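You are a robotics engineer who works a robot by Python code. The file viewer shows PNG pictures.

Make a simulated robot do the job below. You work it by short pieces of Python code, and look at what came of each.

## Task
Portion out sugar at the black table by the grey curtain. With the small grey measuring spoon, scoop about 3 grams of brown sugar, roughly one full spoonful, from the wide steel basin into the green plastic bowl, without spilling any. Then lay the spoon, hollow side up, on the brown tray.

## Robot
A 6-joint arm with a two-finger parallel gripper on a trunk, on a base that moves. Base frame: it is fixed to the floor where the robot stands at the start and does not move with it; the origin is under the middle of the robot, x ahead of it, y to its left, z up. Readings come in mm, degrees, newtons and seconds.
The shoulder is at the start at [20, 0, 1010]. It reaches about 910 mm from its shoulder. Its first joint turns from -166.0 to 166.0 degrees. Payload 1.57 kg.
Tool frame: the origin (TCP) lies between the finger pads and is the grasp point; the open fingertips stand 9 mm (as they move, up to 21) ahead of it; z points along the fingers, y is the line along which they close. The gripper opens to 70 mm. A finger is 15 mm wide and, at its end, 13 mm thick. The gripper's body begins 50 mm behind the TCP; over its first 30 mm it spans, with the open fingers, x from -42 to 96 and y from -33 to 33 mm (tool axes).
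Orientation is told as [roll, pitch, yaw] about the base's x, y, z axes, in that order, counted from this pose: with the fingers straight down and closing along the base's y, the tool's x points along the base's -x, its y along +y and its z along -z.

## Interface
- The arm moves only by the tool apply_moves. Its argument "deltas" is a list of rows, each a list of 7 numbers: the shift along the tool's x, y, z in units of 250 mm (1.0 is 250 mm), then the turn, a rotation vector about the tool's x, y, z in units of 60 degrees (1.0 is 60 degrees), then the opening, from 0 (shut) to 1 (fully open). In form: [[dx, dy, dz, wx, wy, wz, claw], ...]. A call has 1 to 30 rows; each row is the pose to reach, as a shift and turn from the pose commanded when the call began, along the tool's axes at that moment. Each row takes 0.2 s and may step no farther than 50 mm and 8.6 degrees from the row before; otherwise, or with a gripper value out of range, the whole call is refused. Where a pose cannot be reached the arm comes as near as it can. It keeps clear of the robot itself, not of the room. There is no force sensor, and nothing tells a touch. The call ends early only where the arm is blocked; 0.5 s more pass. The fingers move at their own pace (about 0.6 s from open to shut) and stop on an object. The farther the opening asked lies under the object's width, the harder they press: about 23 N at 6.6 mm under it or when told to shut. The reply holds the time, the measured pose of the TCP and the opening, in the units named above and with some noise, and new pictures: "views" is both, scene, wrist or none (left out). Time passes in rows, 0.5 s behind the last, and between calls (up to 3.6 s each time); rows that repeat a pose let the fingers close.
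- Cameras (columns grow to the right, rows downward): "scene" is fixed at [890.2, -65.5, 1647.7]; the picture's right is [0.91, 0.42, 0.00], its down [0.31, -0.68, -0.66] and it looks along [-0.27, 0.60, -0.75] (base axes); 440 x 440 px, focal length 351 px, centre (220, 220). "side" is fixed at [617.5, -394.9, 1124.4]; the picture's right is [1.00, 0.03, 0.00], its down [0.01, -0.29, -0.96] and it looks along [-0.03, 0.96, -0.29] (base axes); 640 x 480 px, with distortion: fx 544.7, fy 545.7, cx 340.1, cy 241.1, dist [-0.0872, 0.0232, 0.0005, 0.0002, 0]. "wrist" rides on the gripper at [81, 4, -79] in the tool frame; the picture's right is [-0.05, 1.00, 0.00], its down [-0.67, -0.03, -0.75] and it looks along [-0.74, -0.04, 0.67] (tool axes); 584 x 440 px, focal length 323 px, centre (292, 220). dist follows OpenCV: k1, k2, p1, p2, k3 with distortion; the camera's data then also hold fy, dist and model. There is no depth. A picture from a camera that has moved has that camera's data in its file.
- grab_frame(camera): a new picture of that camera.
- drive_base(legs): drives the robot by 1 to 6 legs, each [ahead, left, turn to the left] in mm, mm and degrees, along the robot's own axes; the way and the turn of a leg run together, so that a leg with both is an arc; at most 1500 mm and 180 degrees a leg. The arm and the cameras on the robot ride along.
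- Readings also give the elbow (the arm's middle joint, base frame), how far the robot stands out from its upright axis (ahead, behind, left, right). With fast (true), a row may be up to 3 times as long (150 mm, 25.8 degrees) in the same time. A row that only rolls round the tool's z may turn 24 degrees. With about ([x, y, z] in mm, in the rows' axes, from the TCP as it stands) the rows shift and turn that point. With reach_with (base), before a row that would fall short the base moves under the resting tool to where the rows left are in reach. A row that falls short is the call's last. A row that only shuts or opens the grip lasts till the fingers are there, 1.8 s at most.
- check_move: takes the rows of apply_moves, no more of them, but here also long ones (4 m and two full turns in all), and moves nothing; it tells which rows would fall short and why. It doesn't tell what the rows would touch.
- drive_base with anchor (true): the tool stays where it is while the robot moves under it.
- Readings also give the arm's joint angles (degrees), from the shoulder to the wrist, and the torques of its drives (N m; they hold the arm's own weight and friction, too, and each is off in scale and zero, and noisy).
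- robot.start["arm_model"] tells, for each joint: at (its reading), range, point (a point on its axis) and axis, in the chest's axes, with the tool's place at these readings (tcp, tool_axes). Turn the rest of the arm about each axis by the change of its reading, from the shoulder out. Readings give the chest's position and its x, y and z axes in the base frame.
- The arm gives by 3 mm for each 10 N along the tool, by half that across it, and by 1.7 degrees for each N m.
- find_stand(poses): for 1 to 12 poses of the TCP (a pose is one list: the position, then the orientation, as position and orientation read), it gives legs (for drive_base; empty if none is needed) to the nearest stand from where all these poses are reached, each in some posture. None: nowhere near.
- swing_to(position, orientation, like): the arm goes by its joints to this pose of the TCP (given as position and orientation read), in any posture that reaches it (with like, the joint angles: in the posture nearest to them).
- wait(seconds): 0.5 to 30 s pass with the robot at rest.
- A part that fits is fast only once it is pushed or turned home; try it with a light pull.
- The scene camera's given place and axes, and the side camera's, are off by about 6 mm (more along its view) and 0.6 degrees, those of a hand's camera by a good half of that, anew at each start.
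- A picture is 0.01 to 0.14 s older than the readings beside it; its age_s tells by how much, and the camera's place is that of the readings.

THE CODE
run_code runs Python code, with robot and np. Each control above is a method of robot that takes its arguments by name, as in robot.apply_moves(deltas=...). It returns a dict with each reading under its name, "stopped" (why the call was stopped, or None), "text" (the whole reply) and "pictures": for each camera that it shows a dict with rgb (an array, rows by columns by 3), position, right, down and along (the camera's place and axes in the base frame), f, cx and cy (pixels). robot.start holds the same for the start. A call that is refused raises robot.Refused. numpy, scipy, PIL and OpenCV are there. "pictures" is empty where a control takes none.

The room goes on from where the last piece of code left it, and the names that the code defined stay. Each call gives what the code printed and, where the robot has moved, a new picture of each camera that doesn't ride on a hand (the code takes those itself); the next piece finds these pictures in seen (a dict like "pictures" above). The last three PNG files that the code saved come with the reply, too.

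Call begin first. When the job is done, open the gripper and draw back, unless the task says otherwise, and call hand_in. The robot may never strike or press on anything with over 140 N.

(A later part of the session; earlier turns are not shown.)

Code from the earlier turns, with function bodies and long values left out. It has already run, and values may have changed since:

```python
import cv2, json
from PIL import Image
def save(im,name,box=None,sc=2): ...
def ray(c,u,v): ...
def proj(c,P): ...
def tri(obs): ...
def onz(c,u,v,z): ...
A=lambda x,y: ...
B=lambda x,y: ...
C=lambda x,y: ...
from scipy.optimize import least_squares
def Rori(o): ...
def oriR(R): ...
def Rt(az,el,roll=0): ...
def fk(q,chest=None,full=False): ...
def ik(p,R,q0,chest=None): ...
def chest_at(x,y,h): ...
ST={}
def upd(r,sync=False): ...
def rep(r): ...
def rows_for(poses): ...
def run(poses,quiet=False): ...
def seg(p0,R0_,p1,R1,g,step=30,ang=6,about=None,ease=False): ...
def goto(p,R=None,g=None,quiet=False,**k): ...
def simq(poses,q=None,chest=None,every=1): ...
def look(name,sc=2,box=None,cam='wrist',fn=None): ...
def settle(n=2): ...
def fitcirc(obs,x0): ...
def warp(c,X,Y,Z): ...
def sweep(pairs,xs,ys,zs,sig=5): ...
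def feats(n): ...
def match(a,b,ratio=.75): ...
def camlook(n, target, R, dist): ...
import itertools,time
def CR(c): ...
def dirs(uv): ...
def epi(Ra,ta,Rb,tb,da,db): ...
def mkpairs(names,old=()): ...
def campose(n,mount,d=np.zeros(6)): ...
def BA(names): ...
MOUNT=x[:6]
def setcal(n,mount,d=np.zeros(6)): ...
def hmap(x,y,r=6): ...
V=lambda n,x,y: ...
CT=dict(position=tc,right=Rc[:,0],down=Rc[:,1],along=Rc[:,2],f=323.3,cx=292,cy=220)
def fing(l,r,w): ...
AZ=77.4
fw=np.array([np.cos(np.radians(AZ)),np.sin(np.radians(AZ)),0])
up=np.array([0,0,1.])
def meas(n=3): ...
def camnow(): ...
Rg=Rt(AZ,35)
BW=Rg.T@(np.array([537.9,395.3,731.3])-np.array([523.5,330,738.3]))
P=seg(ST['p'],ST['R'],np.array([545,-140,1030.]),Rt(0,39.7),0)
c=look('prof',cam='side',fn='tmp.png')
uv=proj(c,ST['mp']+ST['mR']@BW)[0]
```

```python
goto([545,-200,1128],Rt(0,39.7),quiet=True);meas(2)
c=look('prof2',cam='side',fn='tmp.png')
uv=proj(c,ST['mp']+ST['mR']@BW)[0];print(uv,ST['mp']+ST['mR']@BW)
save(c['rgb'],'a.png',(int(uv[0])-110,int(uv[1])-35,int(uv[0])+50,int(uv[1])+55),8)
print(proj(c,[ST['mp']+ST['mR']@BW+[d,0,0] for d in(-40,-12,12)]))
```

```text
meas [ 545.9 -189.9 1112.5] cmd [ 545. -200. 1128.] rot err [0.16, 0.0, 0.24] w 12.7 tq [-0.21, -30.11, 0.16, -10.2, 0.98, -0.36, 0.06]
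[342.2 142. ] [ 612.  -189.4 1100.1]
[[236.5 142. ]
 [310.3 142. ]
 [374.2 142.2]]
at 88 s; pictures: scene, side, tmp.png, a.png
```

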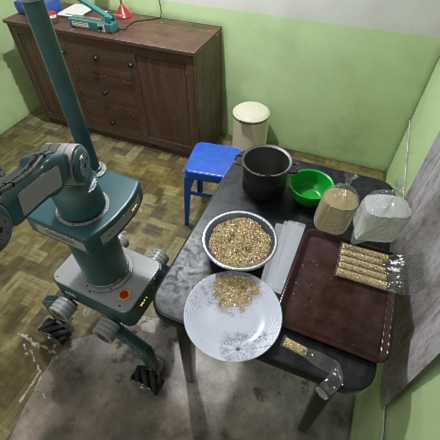

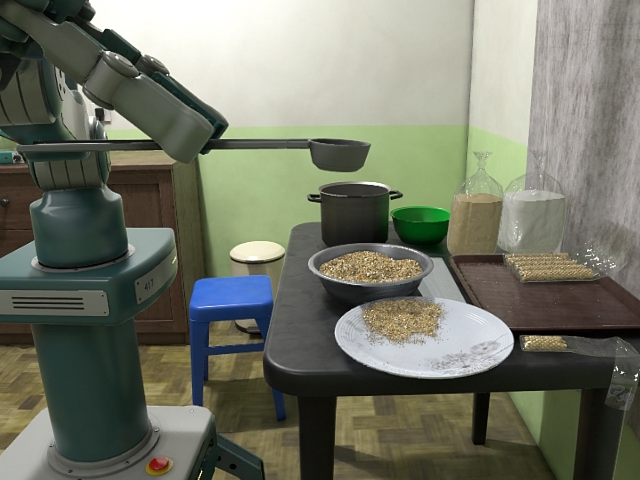

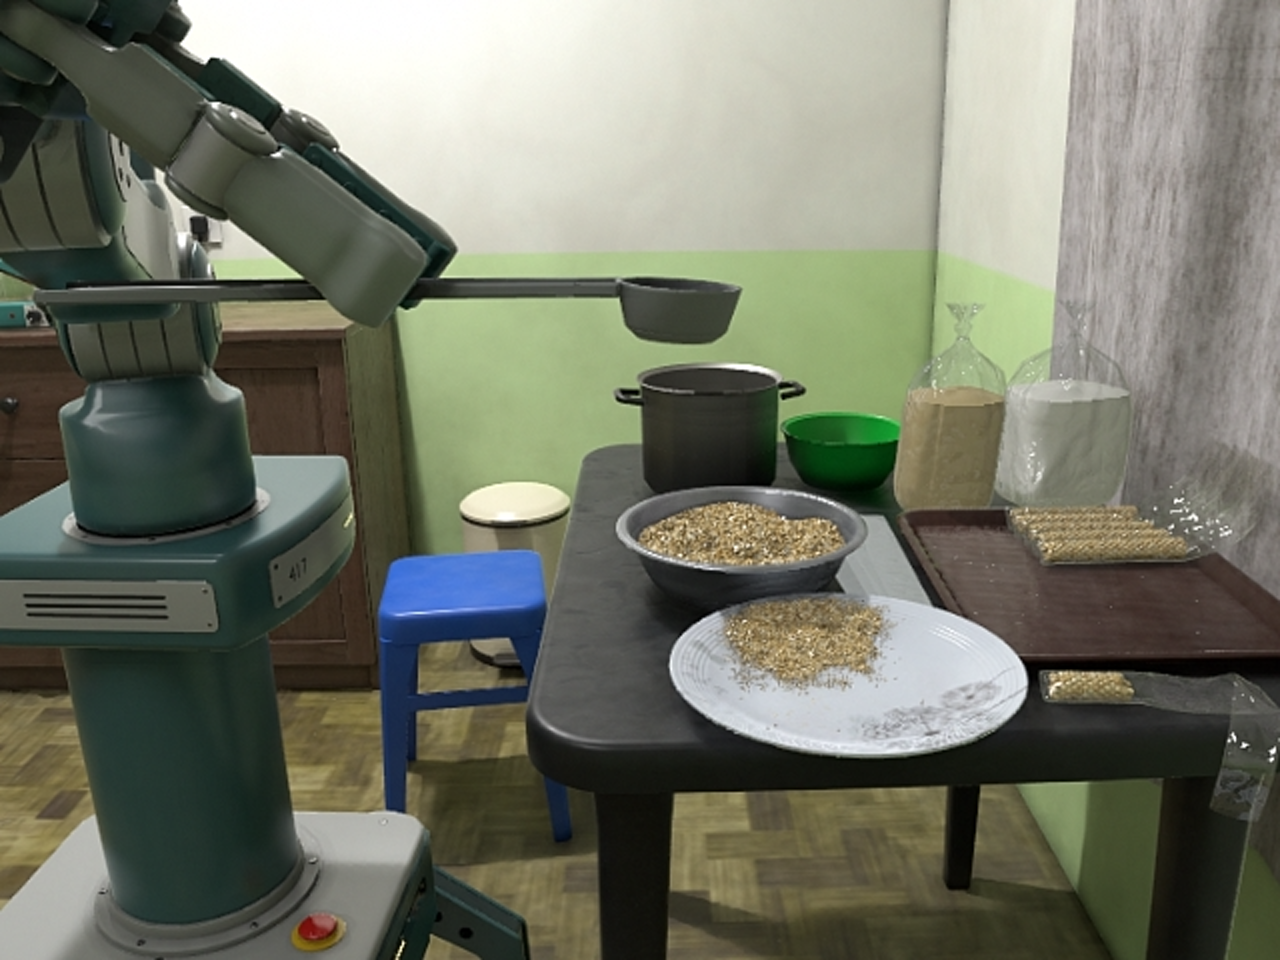

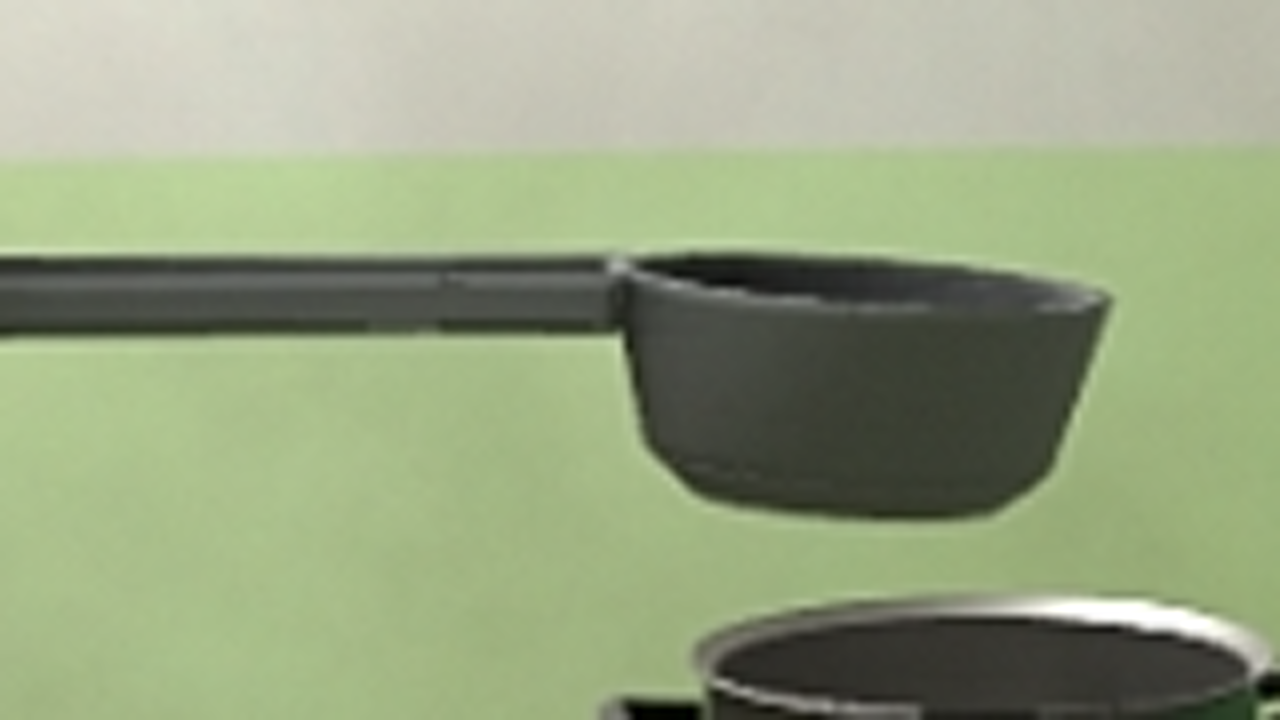

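```python
r=robot.wait(seconds=0.5);upd(r,True);print(r['text'][:300])
def run(poses,quiet=False):
    for i in range(0,len(poses),30):
        ch=poses[i:i+30]
        r=robot.apply_moves(deltas=[[float(x) for x in row] for row in rows_for(ch)])
        ST['p'],ST['R'],ST['g']=np.array(ch[-1][0],float),ch[-1][1].copy(),ch[-1][2]
        upd(r)
        if r['stopped'] or 'short' in r['text'] or np.linalg.norm(ST['mp']-ST['p'])>8:
            print(r['text']);upd(r,True);raise RuntimeError('stopped')
    if not quiet: rep(r)
    return r
BW=np.array([31.6,-.3,58.2]);E0=35.3
NT=np.array([np.cos(np.radians(E0)),0,-np.sin(np.radians(E0))])  # cup normal in the tool frame
def SP(c,az,th,roll=0):
    R=Rt(az,E0+th,roll);return (np.array(c,float)-R@BW,R,0)
def cup(): return ST['mp']+ST['mR']@BW, round(float(np.degrees(np.arccos((ST['mR']@NT)[2]))),1)
goto([560,100,1020],Rt(30,40),quiet=True)
p,R,_=SP([632,590,880],45,20);goto(p,R);meas(1)
from scipy.interpolate import PchipInterpolator
def path(keys):
    # keys: (row index, x,y,z, az, pitch, roll)
    k=np.array(keys,float);f=PchipInterpolator(k[:,0],k[:,1:],axis=0)
    return [SP(v[:3],*v[3:]) for v in f(np.arange(1,k[-1,0]+1))]
SCOOP=[(0,626,588,790,45,50,0),(6,630,592,764,45,50,0),(9,636,598,759,45,46,0),(15,652,615,760,45,34,0),(19,656,620,765,45,22,0),(23,657,621,775,45,9,0),(27,657,621,788,45,0,0),(30,657,621,798,45,0,0)]
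PS=path(SCOOP)
simq(PS,every=3)
FC=[np.array([-7.5,y,20]) for y in(-18,-7,7,18)]+[np.array([7.5,y,20]) for y in(-18,18)]
HE=BW+Rg.T@(-124*fw-13*up)
for p,R,_ in PS[::2]:
    print(p+R@BW,'finger clr',np.round(np.nanmin([(p+R@f)[2]-hmap(*(p+R@f)[:2]) for f in FC]),1),'handle end',p+R@HE,'body',p+R@[-42,0,-50],p+R@[-42,0,-80])
look('o1')
```

```text
t: 88.7
position: [545.9, -190.0, 1112.5]
orientation: [-0.2, 50.4, -180.0]
width: 12.7
joint angles: [69.3, 64.1, 0.0, 15.4, 47.0, 81.5, 111.2]
joint torques: [-0.34, -30.34, 0.06, -10.11, 1.02, -0.39, 0.08]
elbow: [278.1, 132.5, 1135.8]
robot x, y, heading: [133.4, 457.2, -0.1]
stands out: [432.0,
t 96.2 pos [592.7, 549.0, 910.0] ori [0.2, 34.7, -135.2] w 12.7 q [-3.0, 15.2, 0.0, 132.1, 77.0, 22.9, 67.6] stopped None
  err [2.3 1.  0.1] [-0.1 -0.1 -0.3] tq [-0.04, -14.81, 0.19, -7.72, 0.3, 0.42, 0.04]
meas [591.1 549.6 910.4] cmd [590.4 548.  909.9] rot err [-0.12, -0.12, -0.31] w 12.7 tq [-0.32, -14.94, 0.16, -7.55, 0.19, 0.35, 0.1]
0 [600.7 562.3 839.6] [-12.7  29.6 116.7   5.   29.8 143.3] 0.0
3 [602.6 564.2 825.5] [-12.9  31.6 116.3   5.3  28.2 143.2] 0.0
6 [605.6 567.2 816.7] [-13.1  32.9 116.    6.3  26.6 142.3] 0.0
9 [609.4 571.  810.6] [-12.3  33.1 117.8  15.7  21.  132.9] 0.0
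12 [614.9 577.  806.6] [-11.6  33.4 119.6  33.7  16.  114.8] 0.0
15 [616.7 579.6 801.5] [-10.1  33.9 122.6  73.2  13.7  74.4] 0.0
18 [615.2 578.8 796.9] [ -7.7  35.  126.7 113.5  21.   32.2] 0.0
21 [612.8 576.4 793.4] [ -4.8  37.4 130.2 128.4  34.1  14.3] 0.0
24 [611.1 574.7 792.7] [ -2.4  40.4 132.2 132.7  46.3   6.9] 0.0
27 [610.7 574.3 799.1] [ -1.7  40.6 133.  133.   50.2   5.7] 0.0
29 [610.7 574.3 805.8] [ -1.7  39.4 133.3 132.4  49.6   6.6] 0.0
[626.1 588.1 784.1] finger clr 56.7 handle end [563.1 525.1 871.3] body [568.2 529.8 886. ] [566.5 528.1 915.9]
[627.2 589.2 774.1] finger clr 46.2 handle end [564.1 526.1 861.2] body [569.3 530.9 875.9] [567.5 529.1 905.8]
[629.  591.  766.7] finger clr 38.4 handle end [565.9 527.9 853.8] body [571.  532.6 868.5] [569.3 530.9 898.4]
[631.5 593.5 761.7] finger clr 32.7 handle end [567.7 529.7 847.7] body [572.7 534.3 862.5] [570.7 532.3 892.4]
[636. 598. 759.] finger clr 28.5 handle end [568.8 530.8 839.7] body [573.2 534.8 854.8] [570.  531.6 884.5]
[641.5 603.7 759.1] finger clr 23.5 handle end [571.  533.2 834. ] body [574.8 536.5 849.5] [570.3 532.1 878.8]
[647.6 610.1 759.5] finger clr 20.6 handle end [573.6 536.1 827.2] body [576.6 538.7 843. ] [570.7 532.8 871.8]
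[652. 615. 760.] finger clr 15.7 handle end [574.4 537.4 819.1] body [576.5 539.1 835.2] [569.  531.6 863.3]
[654.5 618.1 761.8] finger clr 14.0 handle end [573.1 536.8 809.9] body [574.1 537.3 826.1] [564.7 527.9 853. ]
[656. 620. 765.] finger clr 12.1 handle end [571.4 535.4 800. ] body [571.1 534.7 816.3] [559.6 523.2 841.5]
[656.7 620.7 769.4] finger clr 10.2 handle end [569.8 533.8 790.2] body [568.1 531.7 806.2] [554.6 518.2 829.4]
[657. 621. 775.] finger clr 8.9 handle end [569.  533.  782.2] body [566.1 529.7 797.9] [550.9 514.5 818.8]
[657.  621.  781.3] finger clr 6.7 handle end [568.9 532.9 775.8] body [564.9 528.5 791. ] [548.3 511.9 809.6]
[657. 621. 788.] finger clr 10.2 handle end [569.3 533.3 775.6] body [564.7 528.3 790.5] [547.4 511.  807.8]
[657.  621.  794.6] finger clr 16.8 handle end [569.3 533.3 782.3] body [564.7 528.3 797.1] [547.4 511.  814.4]
at 97 s; pictures: scene, side, o1.png
```

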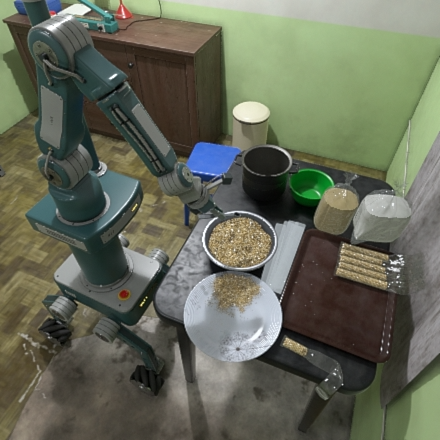

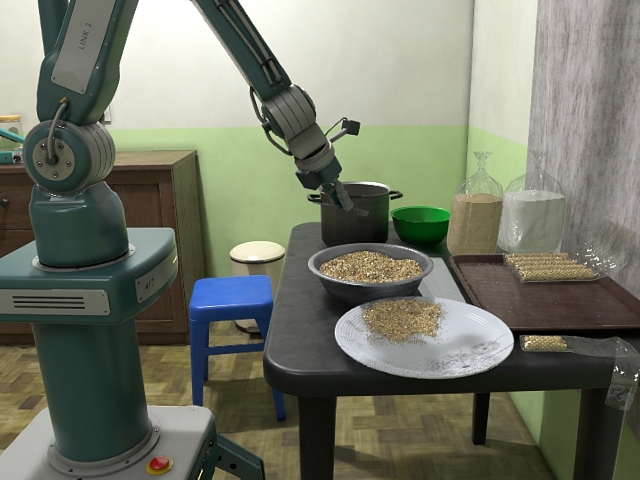

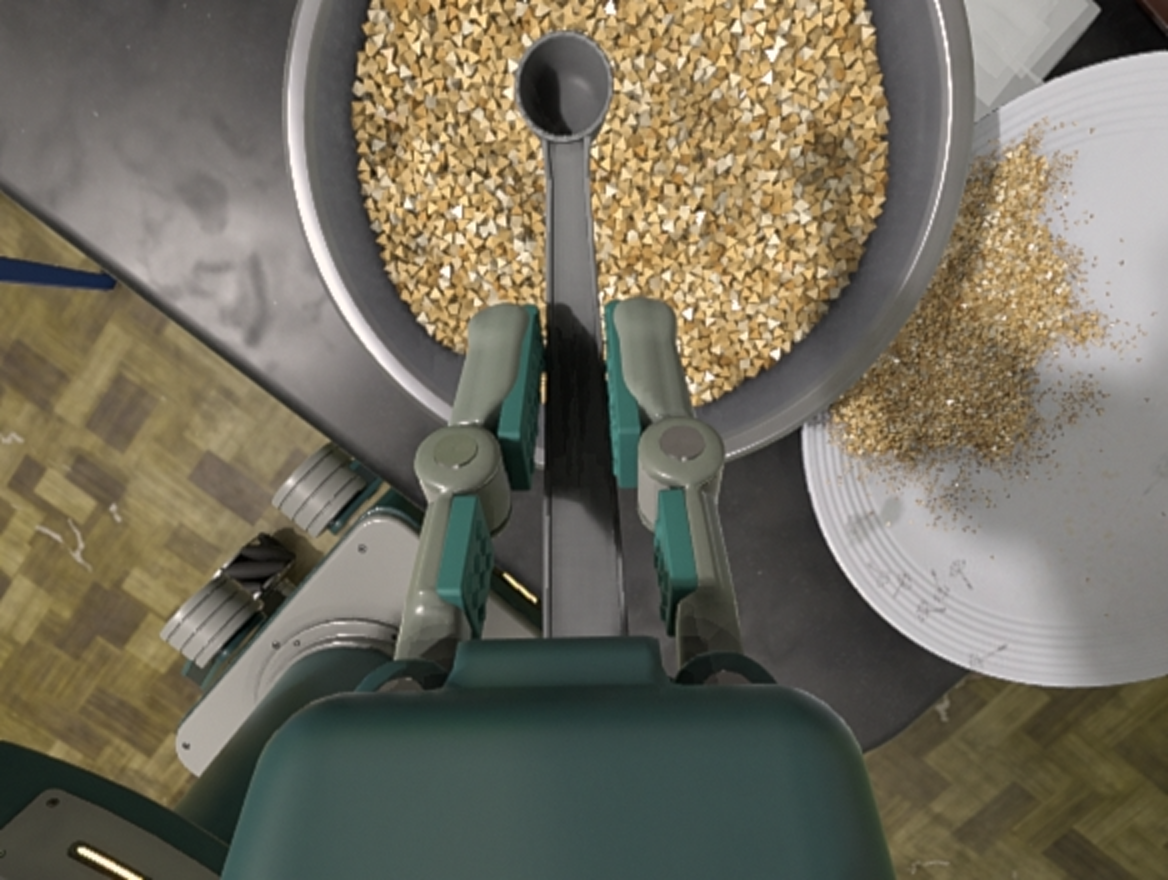

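```python
def boxpts(x,y,z,n=4): return np.array(np.meshgrid(np.linspace(*x,n),np.linspace(*y,n),np.linspace(*z,n))).reshape(3,-1).T
def cylpts(r,z0,z1): return np.array([[r*np.cos(a),r*np.sin(a),z] for a in np.linspace(0,2*np.pi,16,endpoint=False) for z in np.linspace(z0,z1,6)])
PARTS={'fing':boxpts((-9,9),(-22,22),(-50,21),5),'body':boxpts((-42,28),(-33,33),(-90,-50),5),'cam':boxpts((62,108),(-22,30),(-115,-62)),'wrist':np.vstack([cylpts(48,-140,-85),cylpts(62,-250,-140)]),
 'spoon':np.array([BW+(HE-BW)*t+[0,y,0] for t in np.linspace(-.1,1,25) for y in(-9,9)])}
def dcyl(P,c,r,top):
    a=np.hypot(P[:,0]-c[0],P[:,1]-c[1])-r;b=P[:,2]-top
    return np.where((a<0)&(b<0),np.maximum(a,b),np.hypot(np.maximum(a,0),np.maximum(b,0)))
def dbox(P,lo,hi):
    d=np.maximum(np.array(lo)-P,P-np.array(hi));return np.linalg.norm(np.maximum(d,0),axis=1)+np.minimum(d.max(1),0)
def dring(P,c,r,top,rb,bot):
    rho=np.hypot(P[:,0]-c[0],P[:,1]-c[1]);Q=np.c_[rho,P[:,2]];a=np.array([r,top]);b=np.array([rb,bot])
    t=np.clip((Q-a)@(b-a)/((b-a)@(b-a)),0,1);return np.linalg.norm(Q-a-t[:,None]*(b-a),axis=1)-3
OBS={'pot':lambda P:dcyl(P,(618,894),89,859),'poth':lambda P:dbox(P,(695,885,835),(737,941,852)),'green':lambda P:dring(P,(785,917),77,787,55,725),
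 'bag':lambda P:np.minimum(dbox(P,(839,765,700),(950,862,895)),dbox(P,(865,785,700),(930,845,958))),'basin':lambda P:dcyl(P,(648,585),119,780),'table':lambda P:P[:,2]-726}
def clear(p,R):
    out=[]
    for pn,pp in PARTS.items():
        W=p+pp@R.T
        for on,f in OBS.items(): out.append((round(float(f(W).min()),1),pn,on))
    return sorted(out)[:2]
def tilt(R): return round(float(np.degrees(np.arccos((R@NT)[2]))),1)
def report(PS,q,every=3):
    for i,(p,R,g) in enumerate(PS):
        q,e=ik(p,R,q)
        if i%every==0 or i==len(PS)-1: print(i,p+R@BW,'tilt',tilt(R),q,round(e,1),clear(p,R))
    return q
AZP=68
POUR=[(0,786,917,820,AZP,0,0),(6,786,917,806,AZP,14,-10),(12,786,917,795,AZP,22,-45),(20,786,917,792,AZP,20,-100),(28,786,917,792,AZP,6,-150),(34,786,917,795,AZP,-7,-175),(39,786,917,800,AZP,-15,-180)]
CARRY=[(0,657,621,798,45,0,0),(6,662,630,830,50,0,0),(16,720,720,850,62,0,0),(26,770,840,850,AZP,0,0),(33,786,910,838,AZP,0,0),(38,786,917,820,AZP,0,0)]
q=report(path(CARRY),np.array([-1.7,39.4,133.3,132.4,49.6,6.6]))
q=report(path(POUR),q)
```

```text
0 [657.2 621.3 804.5] tilt 0.0 [ -1.4  38.3 133.2 130.6  48.9   7.8] 0.0 [(12.2, 'spoon', 'basin'), (12.9, 'fing', 'basin')]
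3 [659.5 625.5 821.9] tilt 0.0 [ -1.   35.7 132.3 125.1  47.1  12. ] 0.0 [(29.6, 'spoon', 'basin'), (30.3, 'fing', 'basin')]
6 [664.3 633.6 833. ] tilt 0.0 [ -1.1  34.6 130.3 119.5  46.   16.1] 0.0 [(40.7, 'spoon', 'basin'), (41.4, 'fing', 'basin')]
9 [679.2 655.3 841.4] tilt 0.0 [ -2.9  35.2 125.5 113.6  44.7  21.8] 0.0 [(49.0, 'spoon', 'basin'), (49.8, 'fing', 'basin')]
12 [700.4 687.  847.6] tilt 0.0 [ -5.8  37.1 118.8 107.7  43.3  28.6] 0.0 [(55.2, 'spoon', 'basin'), (55.9, 'fing', 'basin')]
15 [720. 720. 850.] tilt 0.0 [ -8.7  39.6 112.1 103.2  42.3  34.4] 0.0 [(57.6, 'spoon', 'basin'), (58.4, 'fing', 'basin')]
18 [736.8 754.2 850. ] tilt 0.0 [-11.7  42.4 105.8  99.9  41.3  39.5] 0.0 [(57.6, 'spoon', 'basin'), (61.1, 'fing', 'basin')]
21 [753.1 792.  850. ] tilt 0.0 [-14.9  45.6  98.8  96.4  40.3  45.2] 0.0 [(57.6, 'spoon', 'basin'), (68.9, 'spoon', 'pot')]
24 [766.6 828.8 850. ] tilt 0.0 [-17.9  48.5  92.4  93.8  38.9  50.4] 0.0 [(48.8, 'spoon', 'poth'), (59.4, 'spoon', 'bag')]
27 [776.3 864.  848.6] tilt 0.0 [-21.   51.1  87.1  92.7  36.8  54.6] 0.0 [(35.4, 'spoon', 'poth'), (47.8, 'fing', 'pot')]
30 [784.1 898.1 842.8] tilt 0.0 [-23.8  54.3  81.6  91.6  34.8  58.6] 0.0 [(21.8, 'fing', 'poth'), (29.8, 'spoon', 'poth')]
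33 [786.  912.2 835.3] tilt 0.0 [-24.9  56.   79.3  91.7  34.   59.4] 0.0 [(13.5, 'fing', 'poth'), (26.6, 'spoon', 'poth')]
36 [786.  916.6 824.3] tilt 0.0 [-25.3  57.5  78.4  92.8  33.7  58.4] 0.0 [(14.8, 'fing', 'poth'), (26.5, 'spoon', 'green')]
37 [786. 917. 820.] tilt 0.0 [-25.3  58.   78.2  93.3  33.7  57.8] 0.0 [(15.4, 'fing', 'poth'), (22.2, 'spoon', 'green')]
0 [786.  917.  817.5] tilt 2.8 [-25.7  57.7  77.2  87.1  32.1  63.6] 0.0 [(15.2, 'fing', 'poth'), (23.5, 'spoon', 'green')]
3 [786.  917.  810.3] tilt 10.8 [-26.7  57.8  73.1  67.3  30.2  78.5] 0.0 [(16.2, 'fing', 'poth'), (24.3, 'fing', 'green')]
6 [786.  917.  803.8] tilt 18.5 [-27.4  59.   68.2  51.   31.8  86.2] 0.0 [(19.9, 'fing', 'poth'), (22.6, 'fing', 'green')]
9 [786.  917.  797.5] tilt 29.7 [-27.9  61.5  61.2  37.7  36.2  81.4] 0.0 [(21.1, 'fing', 'green'), (27.8, 'body', 'bag')]
12 [786.  917.  794.4] tilt 40.4 [-27.9  63.7  55.9  33.5  39.3  65.9] 0.0 [(8.5, 'body', 'bag'), (21.3, 'fing', 'green')]
15 [786.  917.  792.9] tilt 51.7 [-27.9  65.3  52.2  32.8  40.8  46.4] 0.0 [(-2.1, 'body', 'bag'), (2.7, 'spoon', 'bag')]
18 [786.  917.  792.1] tilt 63.2 [-28.2  66.3  49.7  33.1  41.5  25.9] 0.0 [(-6.6, 'spoon', 'bag'), (2.1, 'body', 'bag')]
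21 [786. 917. 792.] tilt 74.3 [-28.3  65.8  50.5  36.5  40.    3.3] 0.0 [(-6.1, 'spoon', 'bag'), (1.0, 'cam', 'pot')]
24 [786. 917. 792.] tilt 87.0 [-28.   63.6  56.6  48.7  35.3 -27.8] 0.0 [(-1.9, 'cam', 'pot'), (2.4, 'body', 'bag')]
27 [786. 917. 792.] tilt 98.6 [-27.5  61.4  63.4  66.1  32.3 -61.9] 0.0 [(2.8, 'cam', 'pot'), (12.0, 'body', 'bag')]
30 [786. 917. 793.] tilt 108.6 [-27.   60.   69.6  85.2  32.9 -95.9] 0.0 [(18.9, 'fing', 'poth'), (22.1, 'cam', 'pot')]
33 [786. 917. 795.] tilt 116.2 [ -26.3   59.6   74.2  100.7   36.7 -121.3] 0.0 [(13.9, 'fing', 'poth'), (25.6, 'body', 'pot')]
36 [786.  917.  797.7] tilt 121.5 [ -25.7   60.    76.7  109.7   41.2 -134.3] 0.0 [(13.2, 'fing', 'poth'), (23.3, 'wrist', 'pot')]
38 [786. 917. 800.] tilt 124.4 [ -25.3   60.3   77.7  113.6   44.1 -139.3] 0.0 [(12.0, 'fing', 'poth'), (23.3, 'wrist', 'pot')]
at 97 s; pictures: none, as the robot has not moved
```

```python
from scipy.optimize import minimize
ALLP=np.vstack(list(PARTS.values()))
def clr(p,R):
    W=p+ALLP@R.T;return [f(W).min() for f in OBS.values()]
rolls=[0,-10,-35,-70,-110,-145,-170,-180];rows=[0,6,12,19,27,34,40,45]
x0=np.array([[790,920,820,72,0],[790,920,815,72,20],[785,925,812,72,38],[785,925,812,72,45],[785,925,812,72,40],[790,920,810,72,20],[792,918,808,72,0],[792,918,808,72,-14]],float)
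def keys(x): return [(r,*v,ro) for r,v,ro in zip(rows,x.reshape(-1,5),rolls)]
def res(x):
    X=x.reshape(-1,5);PS=path(keys(x))
    c=np.array([clr(p,R) for p,R,_ in PS[::2]])
    return np.r_[np.maximum(0,np.array([26,26,18,28,25,25])-c).ravel()*2,(X[:,0]-785)*.25,(X[:,1]-917)*.25,(X[:,2]-790)*.12,np.diff(X[:,:3],axis=0).ravel()*.3,np.diff(X[:,3])*.5,np.diff(X[:,4],2)*.1,X[0,4]*5,(X[-1,4]+14)*5]
t0=time.time();r_=least_squares(res,x0.ravel(),diff_step=None,max_nfev=25);print(time.time()-t0)
print(r_.x.reshape(-1,5))
q=report(path(keys(r_.x)),np.array([-25,58,78,93,34,58.]))
```

```text
15.90755844116211
[[789.1 914.8 808.2  75.6   0. ]
 [790.3 913.6 808.7  73.7  34.5]
 [784.3 918.6 809.   72.3  75.1]
 [784.5 918.  806.8  73.   78. ]
 [784.8 917.5 805.6  73.5  58.4]
 [784.9 917.4 805.5  73.8  35.9]
 [788.4 916.7 805.3  74.7  13.3]
 [793.9 915.2 803.7  76.2 -14. ]]
0 [789.6 914.3 808.3] tilt 5.4 [-24.1  61.4  69.1  72.5  38.4  72. ] 0.0 [(17.8, 'fing', 'green'), (17.9, 'spoon', 'green')]
3 [790.2 913.7 808.5] tilt 22.7 [-27.3  61.6  58.5  35.5  42.3 104.4] 0.0 [(25.4, 'fing', 'poth'), (32.3, 'fing', 'green')]
6 [789.8 914.  808.7] tilt 42.1 [-31.5  75.3  24.1   9.1  71.1 122.8] 0.0 [(26.9, 'fing', 'poth'), (27.5, 'body', 'bag')]
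9 [785.8 917.3 808.9] tilt 65.6 [-36.8  80.3  12.1  -7.2  85.2 118.2] 61.2 [(29.7, 'spoon', 'bag'), (32.1, 'body', 'bag')]
12 [784.3 918.6 808.9] tilt 71.8 [-38.4  80.5  12.1 -12.5  87.1 104.9] 89.8 [(27.9, 'spoon', 'bag'), (40.4, 'fing', 'poth')]
15 [784.4 918.3 807.8] tilt 69.5 [-38.6  80.9  12.1 -13.6  86.2  89.6] 99.3 [(29.8, 'spoon', 'bag'), (46.8, 'fing', 'bag')]
18 [784.5 918.  806.8] tilt 65.2 [-38.8  81.2  12.1 -14.   84.9  74.1] 106.0 [(39.3, 'spoon', 'bag'), (43.2, 'fing', 'bag')]
21 [784.6 917.8 806.2] tilt 58.5 [-38.2  81.3  12.1 -11.5  82.4  59. ] 100.3 [(39.5, 'fing', 'bag'), (42.8, 'body', 'bag')]
24 [784.7 917.6 805.7] tilt 53.6 [-36.9  81.1  12.1  -6.1  78.6  43.3] 81.9 [(38.5, 'fing', 'bag'), (38.6, 'body', 'bag')]
27 [784.8 917.5 805.5] tilt 54.4 [-35.7  81.   12.1  -0.5  75.2  27. ] 62.8 [(37.3, 'body', 'bag'), (41.9, 'fing', 'bag')]
30 [784.8 917.4 805.5] tilt 60.5 [-34.5  81.   12.1   5.6  72.1   9.6] 41.7 [(32.8, 'body', 'bag'), (38.2, 'wrist', 'bag')]
33 [784.9 917.4 805.5] tilt 70.7 [-32.9  81.2  12.   12.9  69.4  -8.4] 17.4 [(29.5, 'body', 'bag'), (34.6, 'wrist', 'bag')]
36 [786.1 917.2 805.4] tilt 82.5 [-31.   86.8   2.   20.9  71.3 -25.7] 5.4 [(28.0, 'body', 'bag'), (29.2, 'cam', 'pot')]
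39 [788.4 916.7 805.3] tilt 95.6 [-28.3  88.3   2.   32.6  68.7 -44.8] 31.0 [(28.5, 'body', 'bag'), (31.9, 'fing', 'poth')]
42 [791.4 915.9 804.5] tilt 111.4 [-24.2  91.9   2.   51.7  66.6 -67. ] 55.1 [(25.8, 'fing', 'poth'), (28.7, 'wrist', 'bag')]
44 [793.9 915.2 803.7] tilt 123.4 [-21.4  96.2   2.   69.3  66.6 -84.7] 64.0 [(25.7, 'fing', 'poth'), (27.9, 'wrist', 'bag')]
at 97 s; pictures: none, as the robot has not moved
```

```python
CH=chest_at(145,640,0);SH=np.array([164,639,1010.])
def res(x):
    X=x.reshape(-1,5);PS=path(keys(x))
    c=np.array([clr(p,R) for p,R,_ in PS[::2]])
    d=np.array([np.linalg.norm(p-R[:,2]*191-SH) for p,R,_ in PS[::2]])
    return np.r_[np.maximum(0,np.array([26,26,18,28,25,25])-c).ravel()*2,np.maximum(0,d-675),np.maximum(0,X[:,4]-42),(X[:,0]-785)*.3,(X[:,1]-917)*.3,(X[:,2]-790)*.08,np.diff(X[:,:3],axis=0).ravel()*.2,np.diff(X[:,3])*.5,np.diff(X[:,4],2)*.1,X[0,4]*5,(X[-1,4]+14)*5]
r_=least_squares(res,x0.ravel(),max_nfev=30)
print(r_.x.reshape(-1,5))
old=ST['chest'];ST['chest']=CH
q=report(path(keys(r_.x)),np.array([-15,50,90,93,44,48.]))
simq(path(SCOOP),q=np.array([0,30,116,20,30,120.]),every=3)
ST['chest']=old
```

```text
[[787.2 916.1 812.6  75.1  -0. ]
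 [790.1 915.1 817.9  74.1  15.1]
 [781.6 917.9 834.1  71.1  35.2]
 [774.8 922.2 848.8  70.   43.2]
 [779.2 921.  838.   71.9  42.2]
 [784.2 917.7 824.1  73.4  29.7]
 [786.7 916.4 817.1  75.    9.7]
 [792.9 913.8 814.7  76.6 -14. ]]
0 [788.4 915.7 812.8] tilt 2.2 [-6.7 54.2 86.3 77.7 49.  50.8] 0.0 [(18.0, 'spoon', 'green'), (20.2, 'fing', 'green')]
3 [790.  915.2 815.3] tilt 10.4 [-8.3 52.1 84.6 66.8 44.9 57.5] 0.0 [(26.0, 'fing', 'poth'), (27.9, 'fing', 'green')]
6 [789.6 915.3 819.7] tilt 20.4 [-10.5  50.3  81.7  51.4  42.5  66.4] 0.0 [(26.0, 'fing', 'poth'), (33.8, 'fing', 'bag')]
9 [784.8 916.7 828.4] tilt 33.4 [-14.1  49.1  76.5  30.4  44.8  76.5] 0.0 [(25.9, 'body', 'bag'), (26.0, 'fing', 'poth')]
12 [780.4 918.6 836.6] tilt 42.1 [-16.6  49.9  70.6  18.7  50.5  75.2] 0.0 [(30.0, 'fing', 'poth'), (30.9, 'fing', 'bag')]
15 [776.6 920.9 844.7] tilt 47.8 [-18.3  51.3  65.   12.6  56.1  67. ] 0.0 [(27.9, 'spoon', 'bag'), (28.3, 'spoon', 'poth')]
18 [774.8 922.2 848.8] tilt 51.5 [-19.3  52.9  60.6  10.2  59.6  54.7] 0.0 [(26.4, 'spoon', 'poth'), (29.9, 'spoon', 'bag')]
21 [775.7 922.  846.5] tilt 54.5 [-19.7  54.5  57.8  10.3  60.7  39.7] 0.0 [(27.2, 'spoon', 'bag'), (28.3, 'spoon', 'poth')]
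24 [777.8 921.4 841.5] tilt 57.6 [-20.   56.   55.4  10.7  61.4  24.1] 0.0 [(28.9, 'body', 'bag'), (32.2, 'spoon', 'bag')]
27 [779.9 920.7 836.2] tilt 61.0 [-20.2  56.8  54.6  11.7  60.9   8. ] 0.0 [(30.1, 'body', 'bag'), (35.0, 'spoon', 'poth')]
30 [782.2 919.1 829.8] tilt 67.3 [-19.3  55.3  59.1  17.4  56.  -12.4] 0.0 [(35.3, 'wrist', 'bag'), (36.2, 'body', 'bag')]
33 [784.2 917.7 824.1] tilt 76.1 [-17.7  52.9  65.7  27.1  50.  -36.2] 0.0 [(33.6, 'wrist', 'bag'), (37.5, 'fing', 'bag')]
36 [785.4 917.1 820. ] tilt 86.8 [-15.4  50.7  73.   41.8  45.5 -64.9] 0.0 [(34.7, 'cam', 'pot'), (36.1, 'body', 'bag')]
39 [786.7 916.4 817.1] tilt 99.2 [-12.2  50.   79.8  61.7  45.5 -96.4] 0.0 [(31.8, 'fing', 'poth'), (35.8, 'body', 'bag')]
42 [789.8 915.  815.4] tilt 113.0 [  -8.4   52.1   83.7   80.4   52.9 -123.2] 0.0 [(27.0, 'fing', 'poth'), (34.0, 'wrist', 'bag')]
44 [792.9 913.8 814.7] tilt 123.4 [  -6.    55.7   84.2   90.    61.5 -136.1] 0.0 [(25.8, 'fing', 'poth'), (28.0, 'wrist', 'bag')]
0 [600.7 562.3 839.6] [ 11.6  28.8 118.2   7.6  30.6 116.9] 0.0
3 [602.6 564.2 825.5] [ 11.3  30.8 118.    8.   28.9 116.8] 0.0
6 [605.6 567.2 816.7] [ 11.1  32.1 117.8   9.6  27.5 115.5] 0.0
9 [609.4 571.  810.6] [ 12.3  32.6 119.   21.3  24.3 103.5] 0.0
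12 [614.9 577.  806.6] [ 13.5  33.2 120.1  37.9  22.6  86.8] 0.0
15 [616.7 579.6 801.5] [ 15.8  34.2 121.9  60.4  23.3  63. ] 0.0
18 [615.2 578.8 796.9] [ 19.4  35.9 124.2  82.2  29.4  38.6] 0.0
21 [612.8 576.4 793.4] [ 23.4  38.9 125.7  94.1  39.2  23. ] 0.0
24 [611.1 574.7 792.7] [ 26.5  42.  126.2  98.9  48.6  15. ] 0.0
27 [610.7 574.3 799.1] [ 27.5  42.2 126.5  99.3  52.   13.7] 0.0
29 [610.7 574.3 805.8] [ 27.5  41.1 126.8  98.7  51.9  14.7] 0.0
at 97 s; pictures: none, as the robot has not moved
```

```python
POUR=keys(r_.x)
goto([560,480,980],Rt(60,45),quiet=True)
r=robot.drive_base(legs=[[8,183,0]]);upd(r,True);print(r['text'])
meas(2);ST['p']=ST['mp'].copy()
p,R,_=SP([730,740,900],70,0);goto(p,R,quiet=True)
p,R,_=SP([787,916,890],75,0);goto(p,R,quiet=True,step=20)
p,R,_=SP([787,916,825],75,0);goto(p,R,step=10);settle();print(cup())
look('d0')
```

```text
t: 100.2
position: [571.5, 667.2, 979.2]
orientation: [0.1, 44.7, -120.3]
width: 12.7
joint angles: [14.9, 7.8, 0.0, 131.5, 64.7, 48.9, 56.6]
joint torques: [0.64, -13.2, 0.15, -8.53, 0.5, 0.64, 0.08]
elbow: [249.5, 615.7, 1363.7]
robot x, y, heading: [144.7, 640.7, -0.3]
stands out: [452.0, 358.0, 329.0, 328.0]
chest position: [147.4, 641.2, 1008.5]
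chest axes: [[1.0, -0.0032, -0.0009], [0.0032, 1.0, -0.0028], [0.0009, 0.0028, 1.0]]
meas [572.2 665.  980. ] cmd [571.5 667.2 979.2] rot err [0.21, -0.04, 0.07] w 12.7 tq [-0.63, -12.77, 0.14, -8.06, 0.64, 0.62, 0.02]
t 108.0 pos [770.1, 853.4, 834.3] ori [0.5, 54.8, -104.6] w 12.7 q [-6.5, 52.5, 0.0, 88.5, 80.5, 50.5, 48.9] stopped None
  err [-0.2  1.   1.5] [ 0.  -0.3 -0. ] tq [-0.15, -26.8, 0.13, -7.84, 0.64, 0.73, 0.07]
(array([786.7, 916.9, 826.7]), 0.3)
at 109 s; pictures: scene, side, d0.png
```

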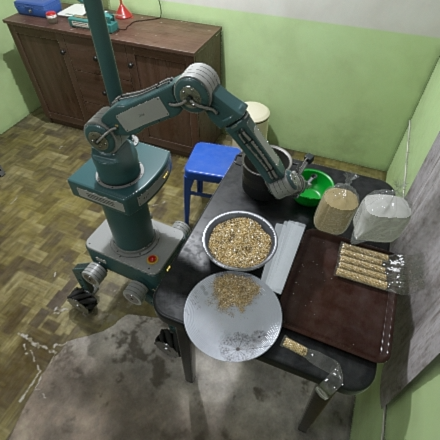

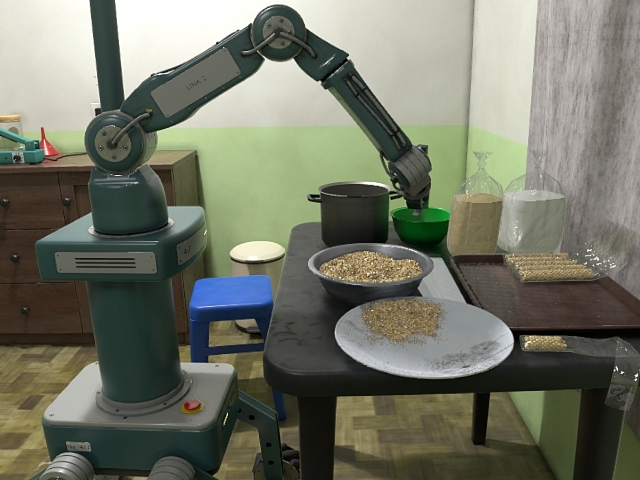

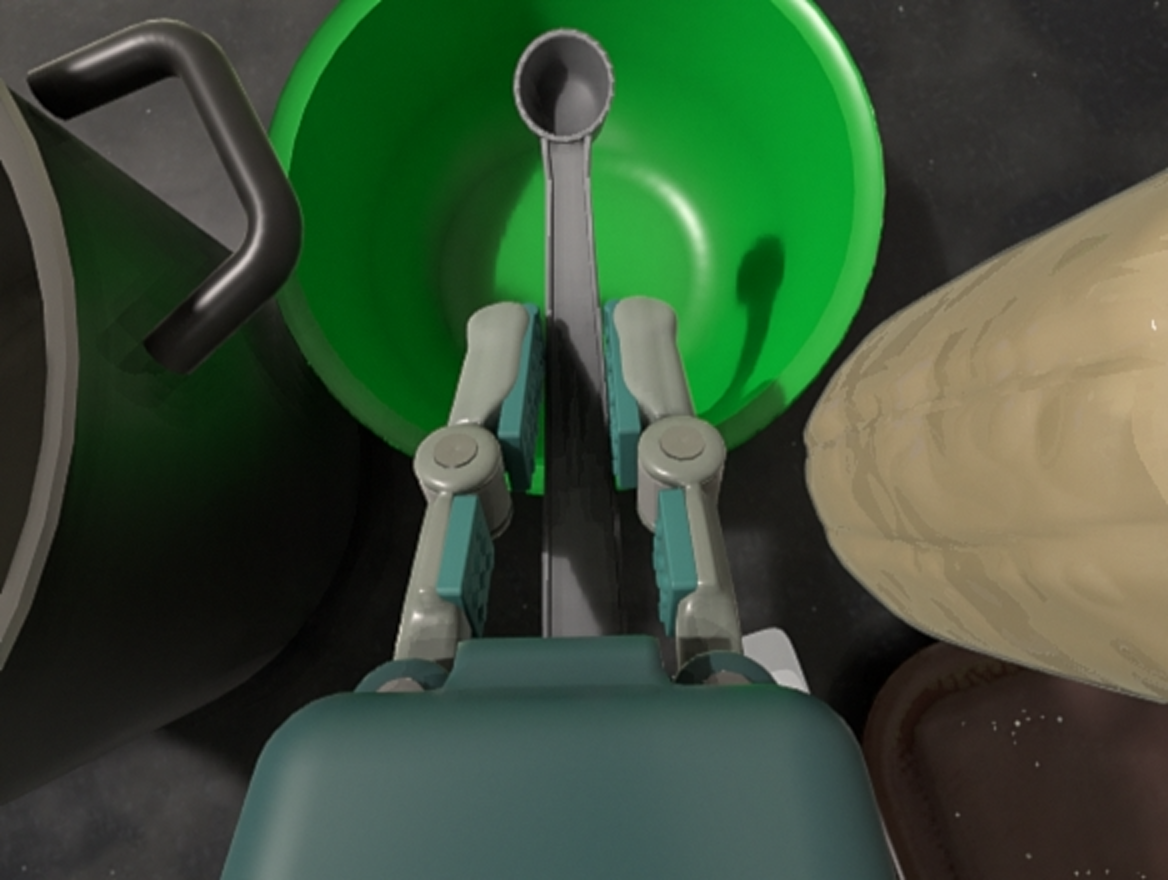

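```python
setcal('d0',MOUNT)
print([np.round(np.linalg.norm(onz(*V('d0',*u),789)[:2]-[785,917]),1) for u in [(885,180),(810,0),(340,0),(530,495),(275,300)]])
PP=path(POUR);q=ST['q']
for p,R,_ in PP[::4]:
    q,e=ik(p,R,q);_,_,J=fk(q,full=True);fa=np.array([J[2]+(J[4]-J[2])*t for t in np.linspace(0,1,20)])
    print(q,min((round(float(f(fa).min())),n) for n,f in OBS.items()),end='; ')
def both(tag,box1=(200,110,400,260),box2=(300,90,560,280)):
    a=robot.grab_frame(camera='scene')['pictures']['scene']['rgb'];b=robot.grab_frame(camera='side')['pictures']['side']['rgb'];w=robot.grab_frame(camera='wrist')['pictures']['wrist']['rgb']
    f=lambda im,bx:cv2.resize(im[bx[1]:bx[3],bx[0]:bx[2]],(584,440),interpolation=cv2.INTER_CUBIC)
    Image.fromarray(np.hstack([f(a,box1),f(b,box2),w])).save(tag+'.png')
p,R,_=SP(POUR[0][1:4],POUR[0][4],0);goto(p,R,step=8,quiet=True)
run(PP[:10]);print(cup());both('a')
run(PP[10:18]);print(cup());both('b')
run(PP[18:24]);print(cup());both('c')
```

```text
[np.float64(80.0), np.float64(79.9), np.float64(80.7), np.float64(80.2), np.float64(80.1)]
[-6.9 53.7 87.3 78.1 48.9 50.2] (129, 'bag'); [-9.1 50.8 84.8 62.8 43.6 59.4] (133, 'bag'); [-13.1  48.6  79.6  37.5  42.9  73.4] (132, 'bag'); [-16.8  49.1  71.8  18.9  50.   75. ] (146, 'bag'); [-19.   51.1  64.5  11.5  57.   63.3] (156, 'bag'); [-19.8  53.   60.2  10.3  59.8  44.8] (155, 'bag'); [-20.3  55.1  56.9  10.8  60.7  24. ] (149, 'bag'); [-20.3  55.6  57.1  13.1  59.1   1.7] (144, 'bag'); [-18.5  52.9  64.8  23.8  51.3 -28.4] (136, 'bag'); [-15.6  50.   74.2  42.2  45.1 -65.3] (132, 'bag'); [ -11.2   49.6   82.5   68.7   46.9 -106.5] (129, 'bag'); [  -6.1   55.1   85.2   90.3   61.5 -136.7] (124, 'bag'); t 111.9 pos [783.4, 864.5, 870.0] ori [11.5, 22.3, -80.4] w 12.7 q [-14.2, 48.0, 0.0, 77.8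, 30.6, 44.3, 76.3] stopped None
  err [ 0.9 -0.1  0.9] [-0.1 -0.1 -0.3] tq [-0.23, -26.29, 0.26, -9.01, 0.45, -0.18, 0.03]
(array([786.1, 916.6, 829.2]), 33.5)
t 113.9 pos [792.2, 889.4, 903.2] ori [10.7, 5.1, -44.4] w 12.7 q [-19.3, 51.2, 0.0, 63.3, 10.9, 58.4, 58.8] stopped None
  err [-1.4  0.4  0.6] [0.1 0.1 0.2] tq [-0.24, -27.5, 0.16, -9.81, 0.26, -0.04, 0.08]
(array([773.4, 922.5, 849. ]), 50.3)
t 115.6 pos [803.9, 903.3, 902.1] ori [11.9, -1.0, -13.8] w 12.7 q [-20.0, 54.2, 0.0, 57.8, 10.8, 60.8, 28.9] stopped None
  err [0.  0.5 1.2] [0.  0.  0.3] tq [0.24, -28.3, 0.18, -10.2, 0.14, -0.02, 0.11]
(array([777. , 922. , 844.5]), 56.6)
at 116 s; pictures: scene, side, a.png, b.png, c.png
```

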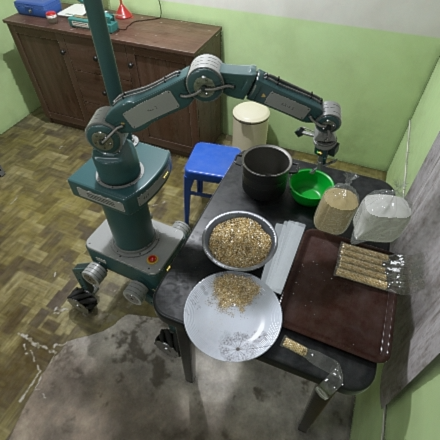

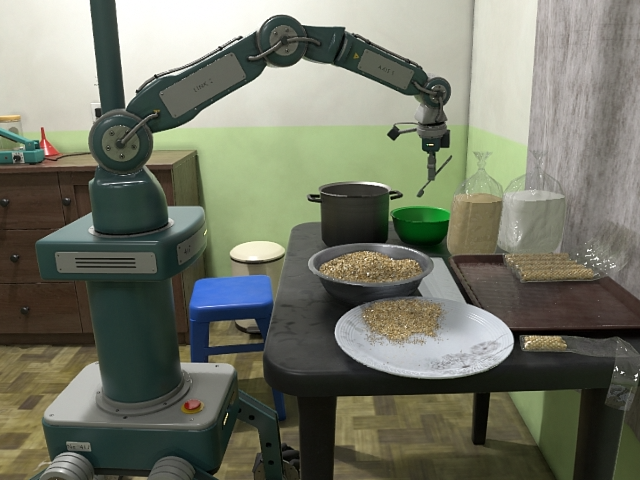

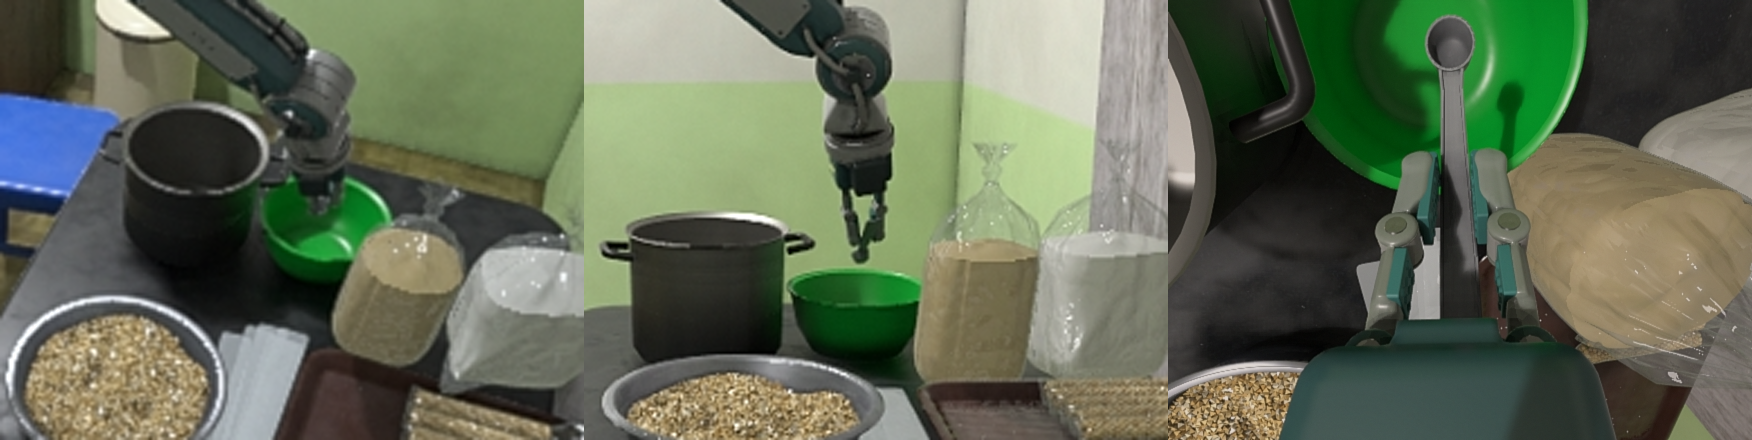

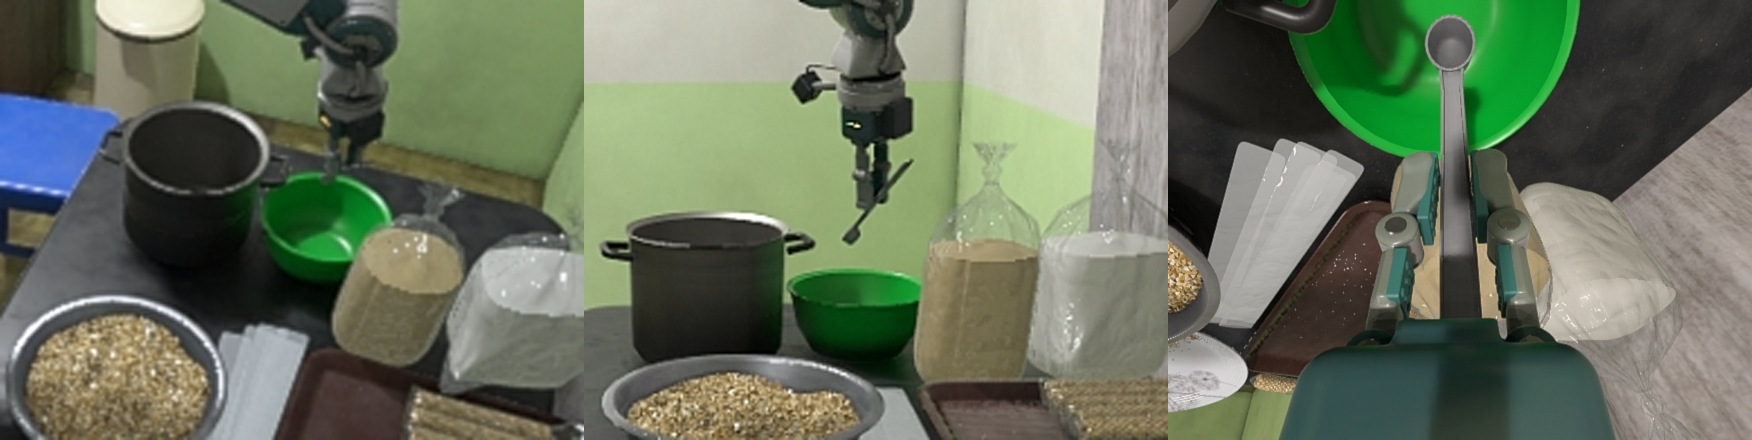

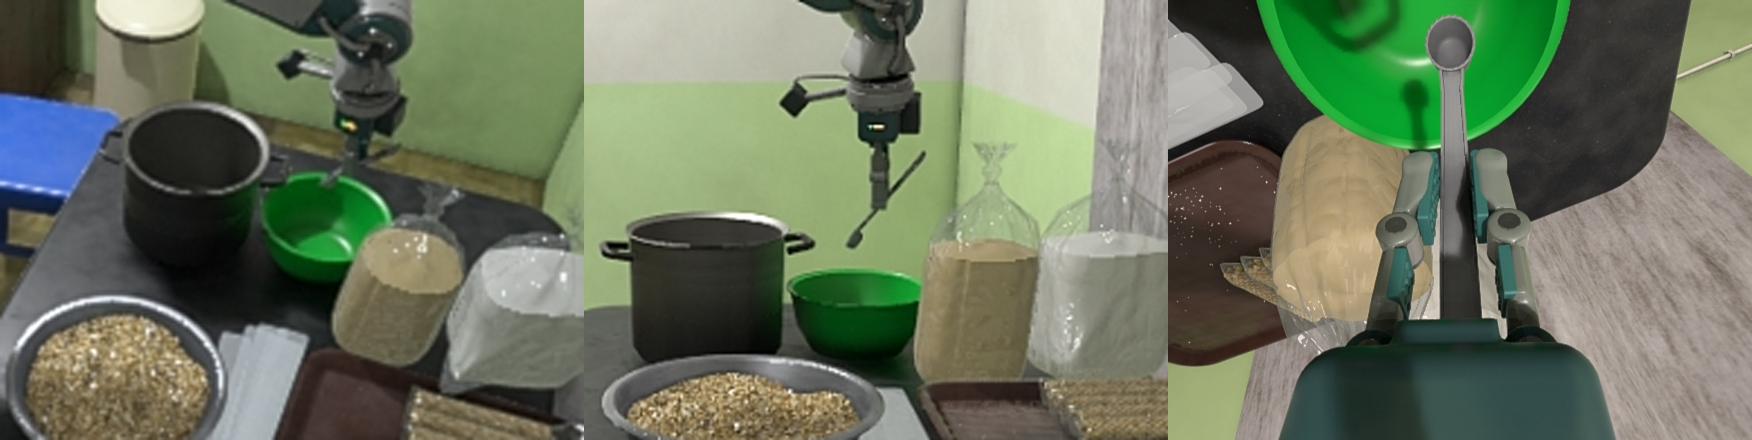

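```python
run(PP[24:35]);print(cup());both('a')
run(PP[35:40]);print(cup());both('b')
run(PP[40:]);print(cup());both('c')
```

```text
t 118.1 pos [799.2, 910.2, 886.9] ori [15.1, -23.7, 40.0] w 12.7 q [-17.1, 51.1, 0.0, 69.2, 31.7, 48.2, -45.4] stopped None
  err [ 0.2 -0.3 -0. ] [ 0.3  0.1 -0. ] tq [-0.39, -27.21, 0.24, -9.95, 0.34, -0.03, 0.12]
(array([784.8, 917.5, 822.7]), 79.5)
t 119.5 pos [786.8, 896.7, 881.1] ori [9.6, -44.3, 61.4] w 12.7 q [-12.3, 49.1, 0.0, 80.8, 62.3, 45.5, -97.4] stopped None
  err [0.1 0.1 0.8] [ 0.1 -0.2  0.2] tq [-0.31, -26.3, 0.24, -9.31, 0.53, 0.4, 0.11]
(array([786.9, 916.6, 817.9]), 99.3)
t 121.1 pos [782.6, 872.4, 866.9] ori [-0.1, -69.0, 76.6] w 12.7 q [-6.1, 54.9, 0.0, 85.3, 90.6, 61.8, -136.8] stopped None
  err [-0.1  0.1  1.6] [ 0.3 -0.1 -0.1] tq [-0.52, -26.56, 0.14, -8.34, 0.66, 0.92, 0.14]
(array([793. , 914.1, 816.5]), 123.7)
at 121 s; pictures: scene, side, a.png, b.png, c.png
```

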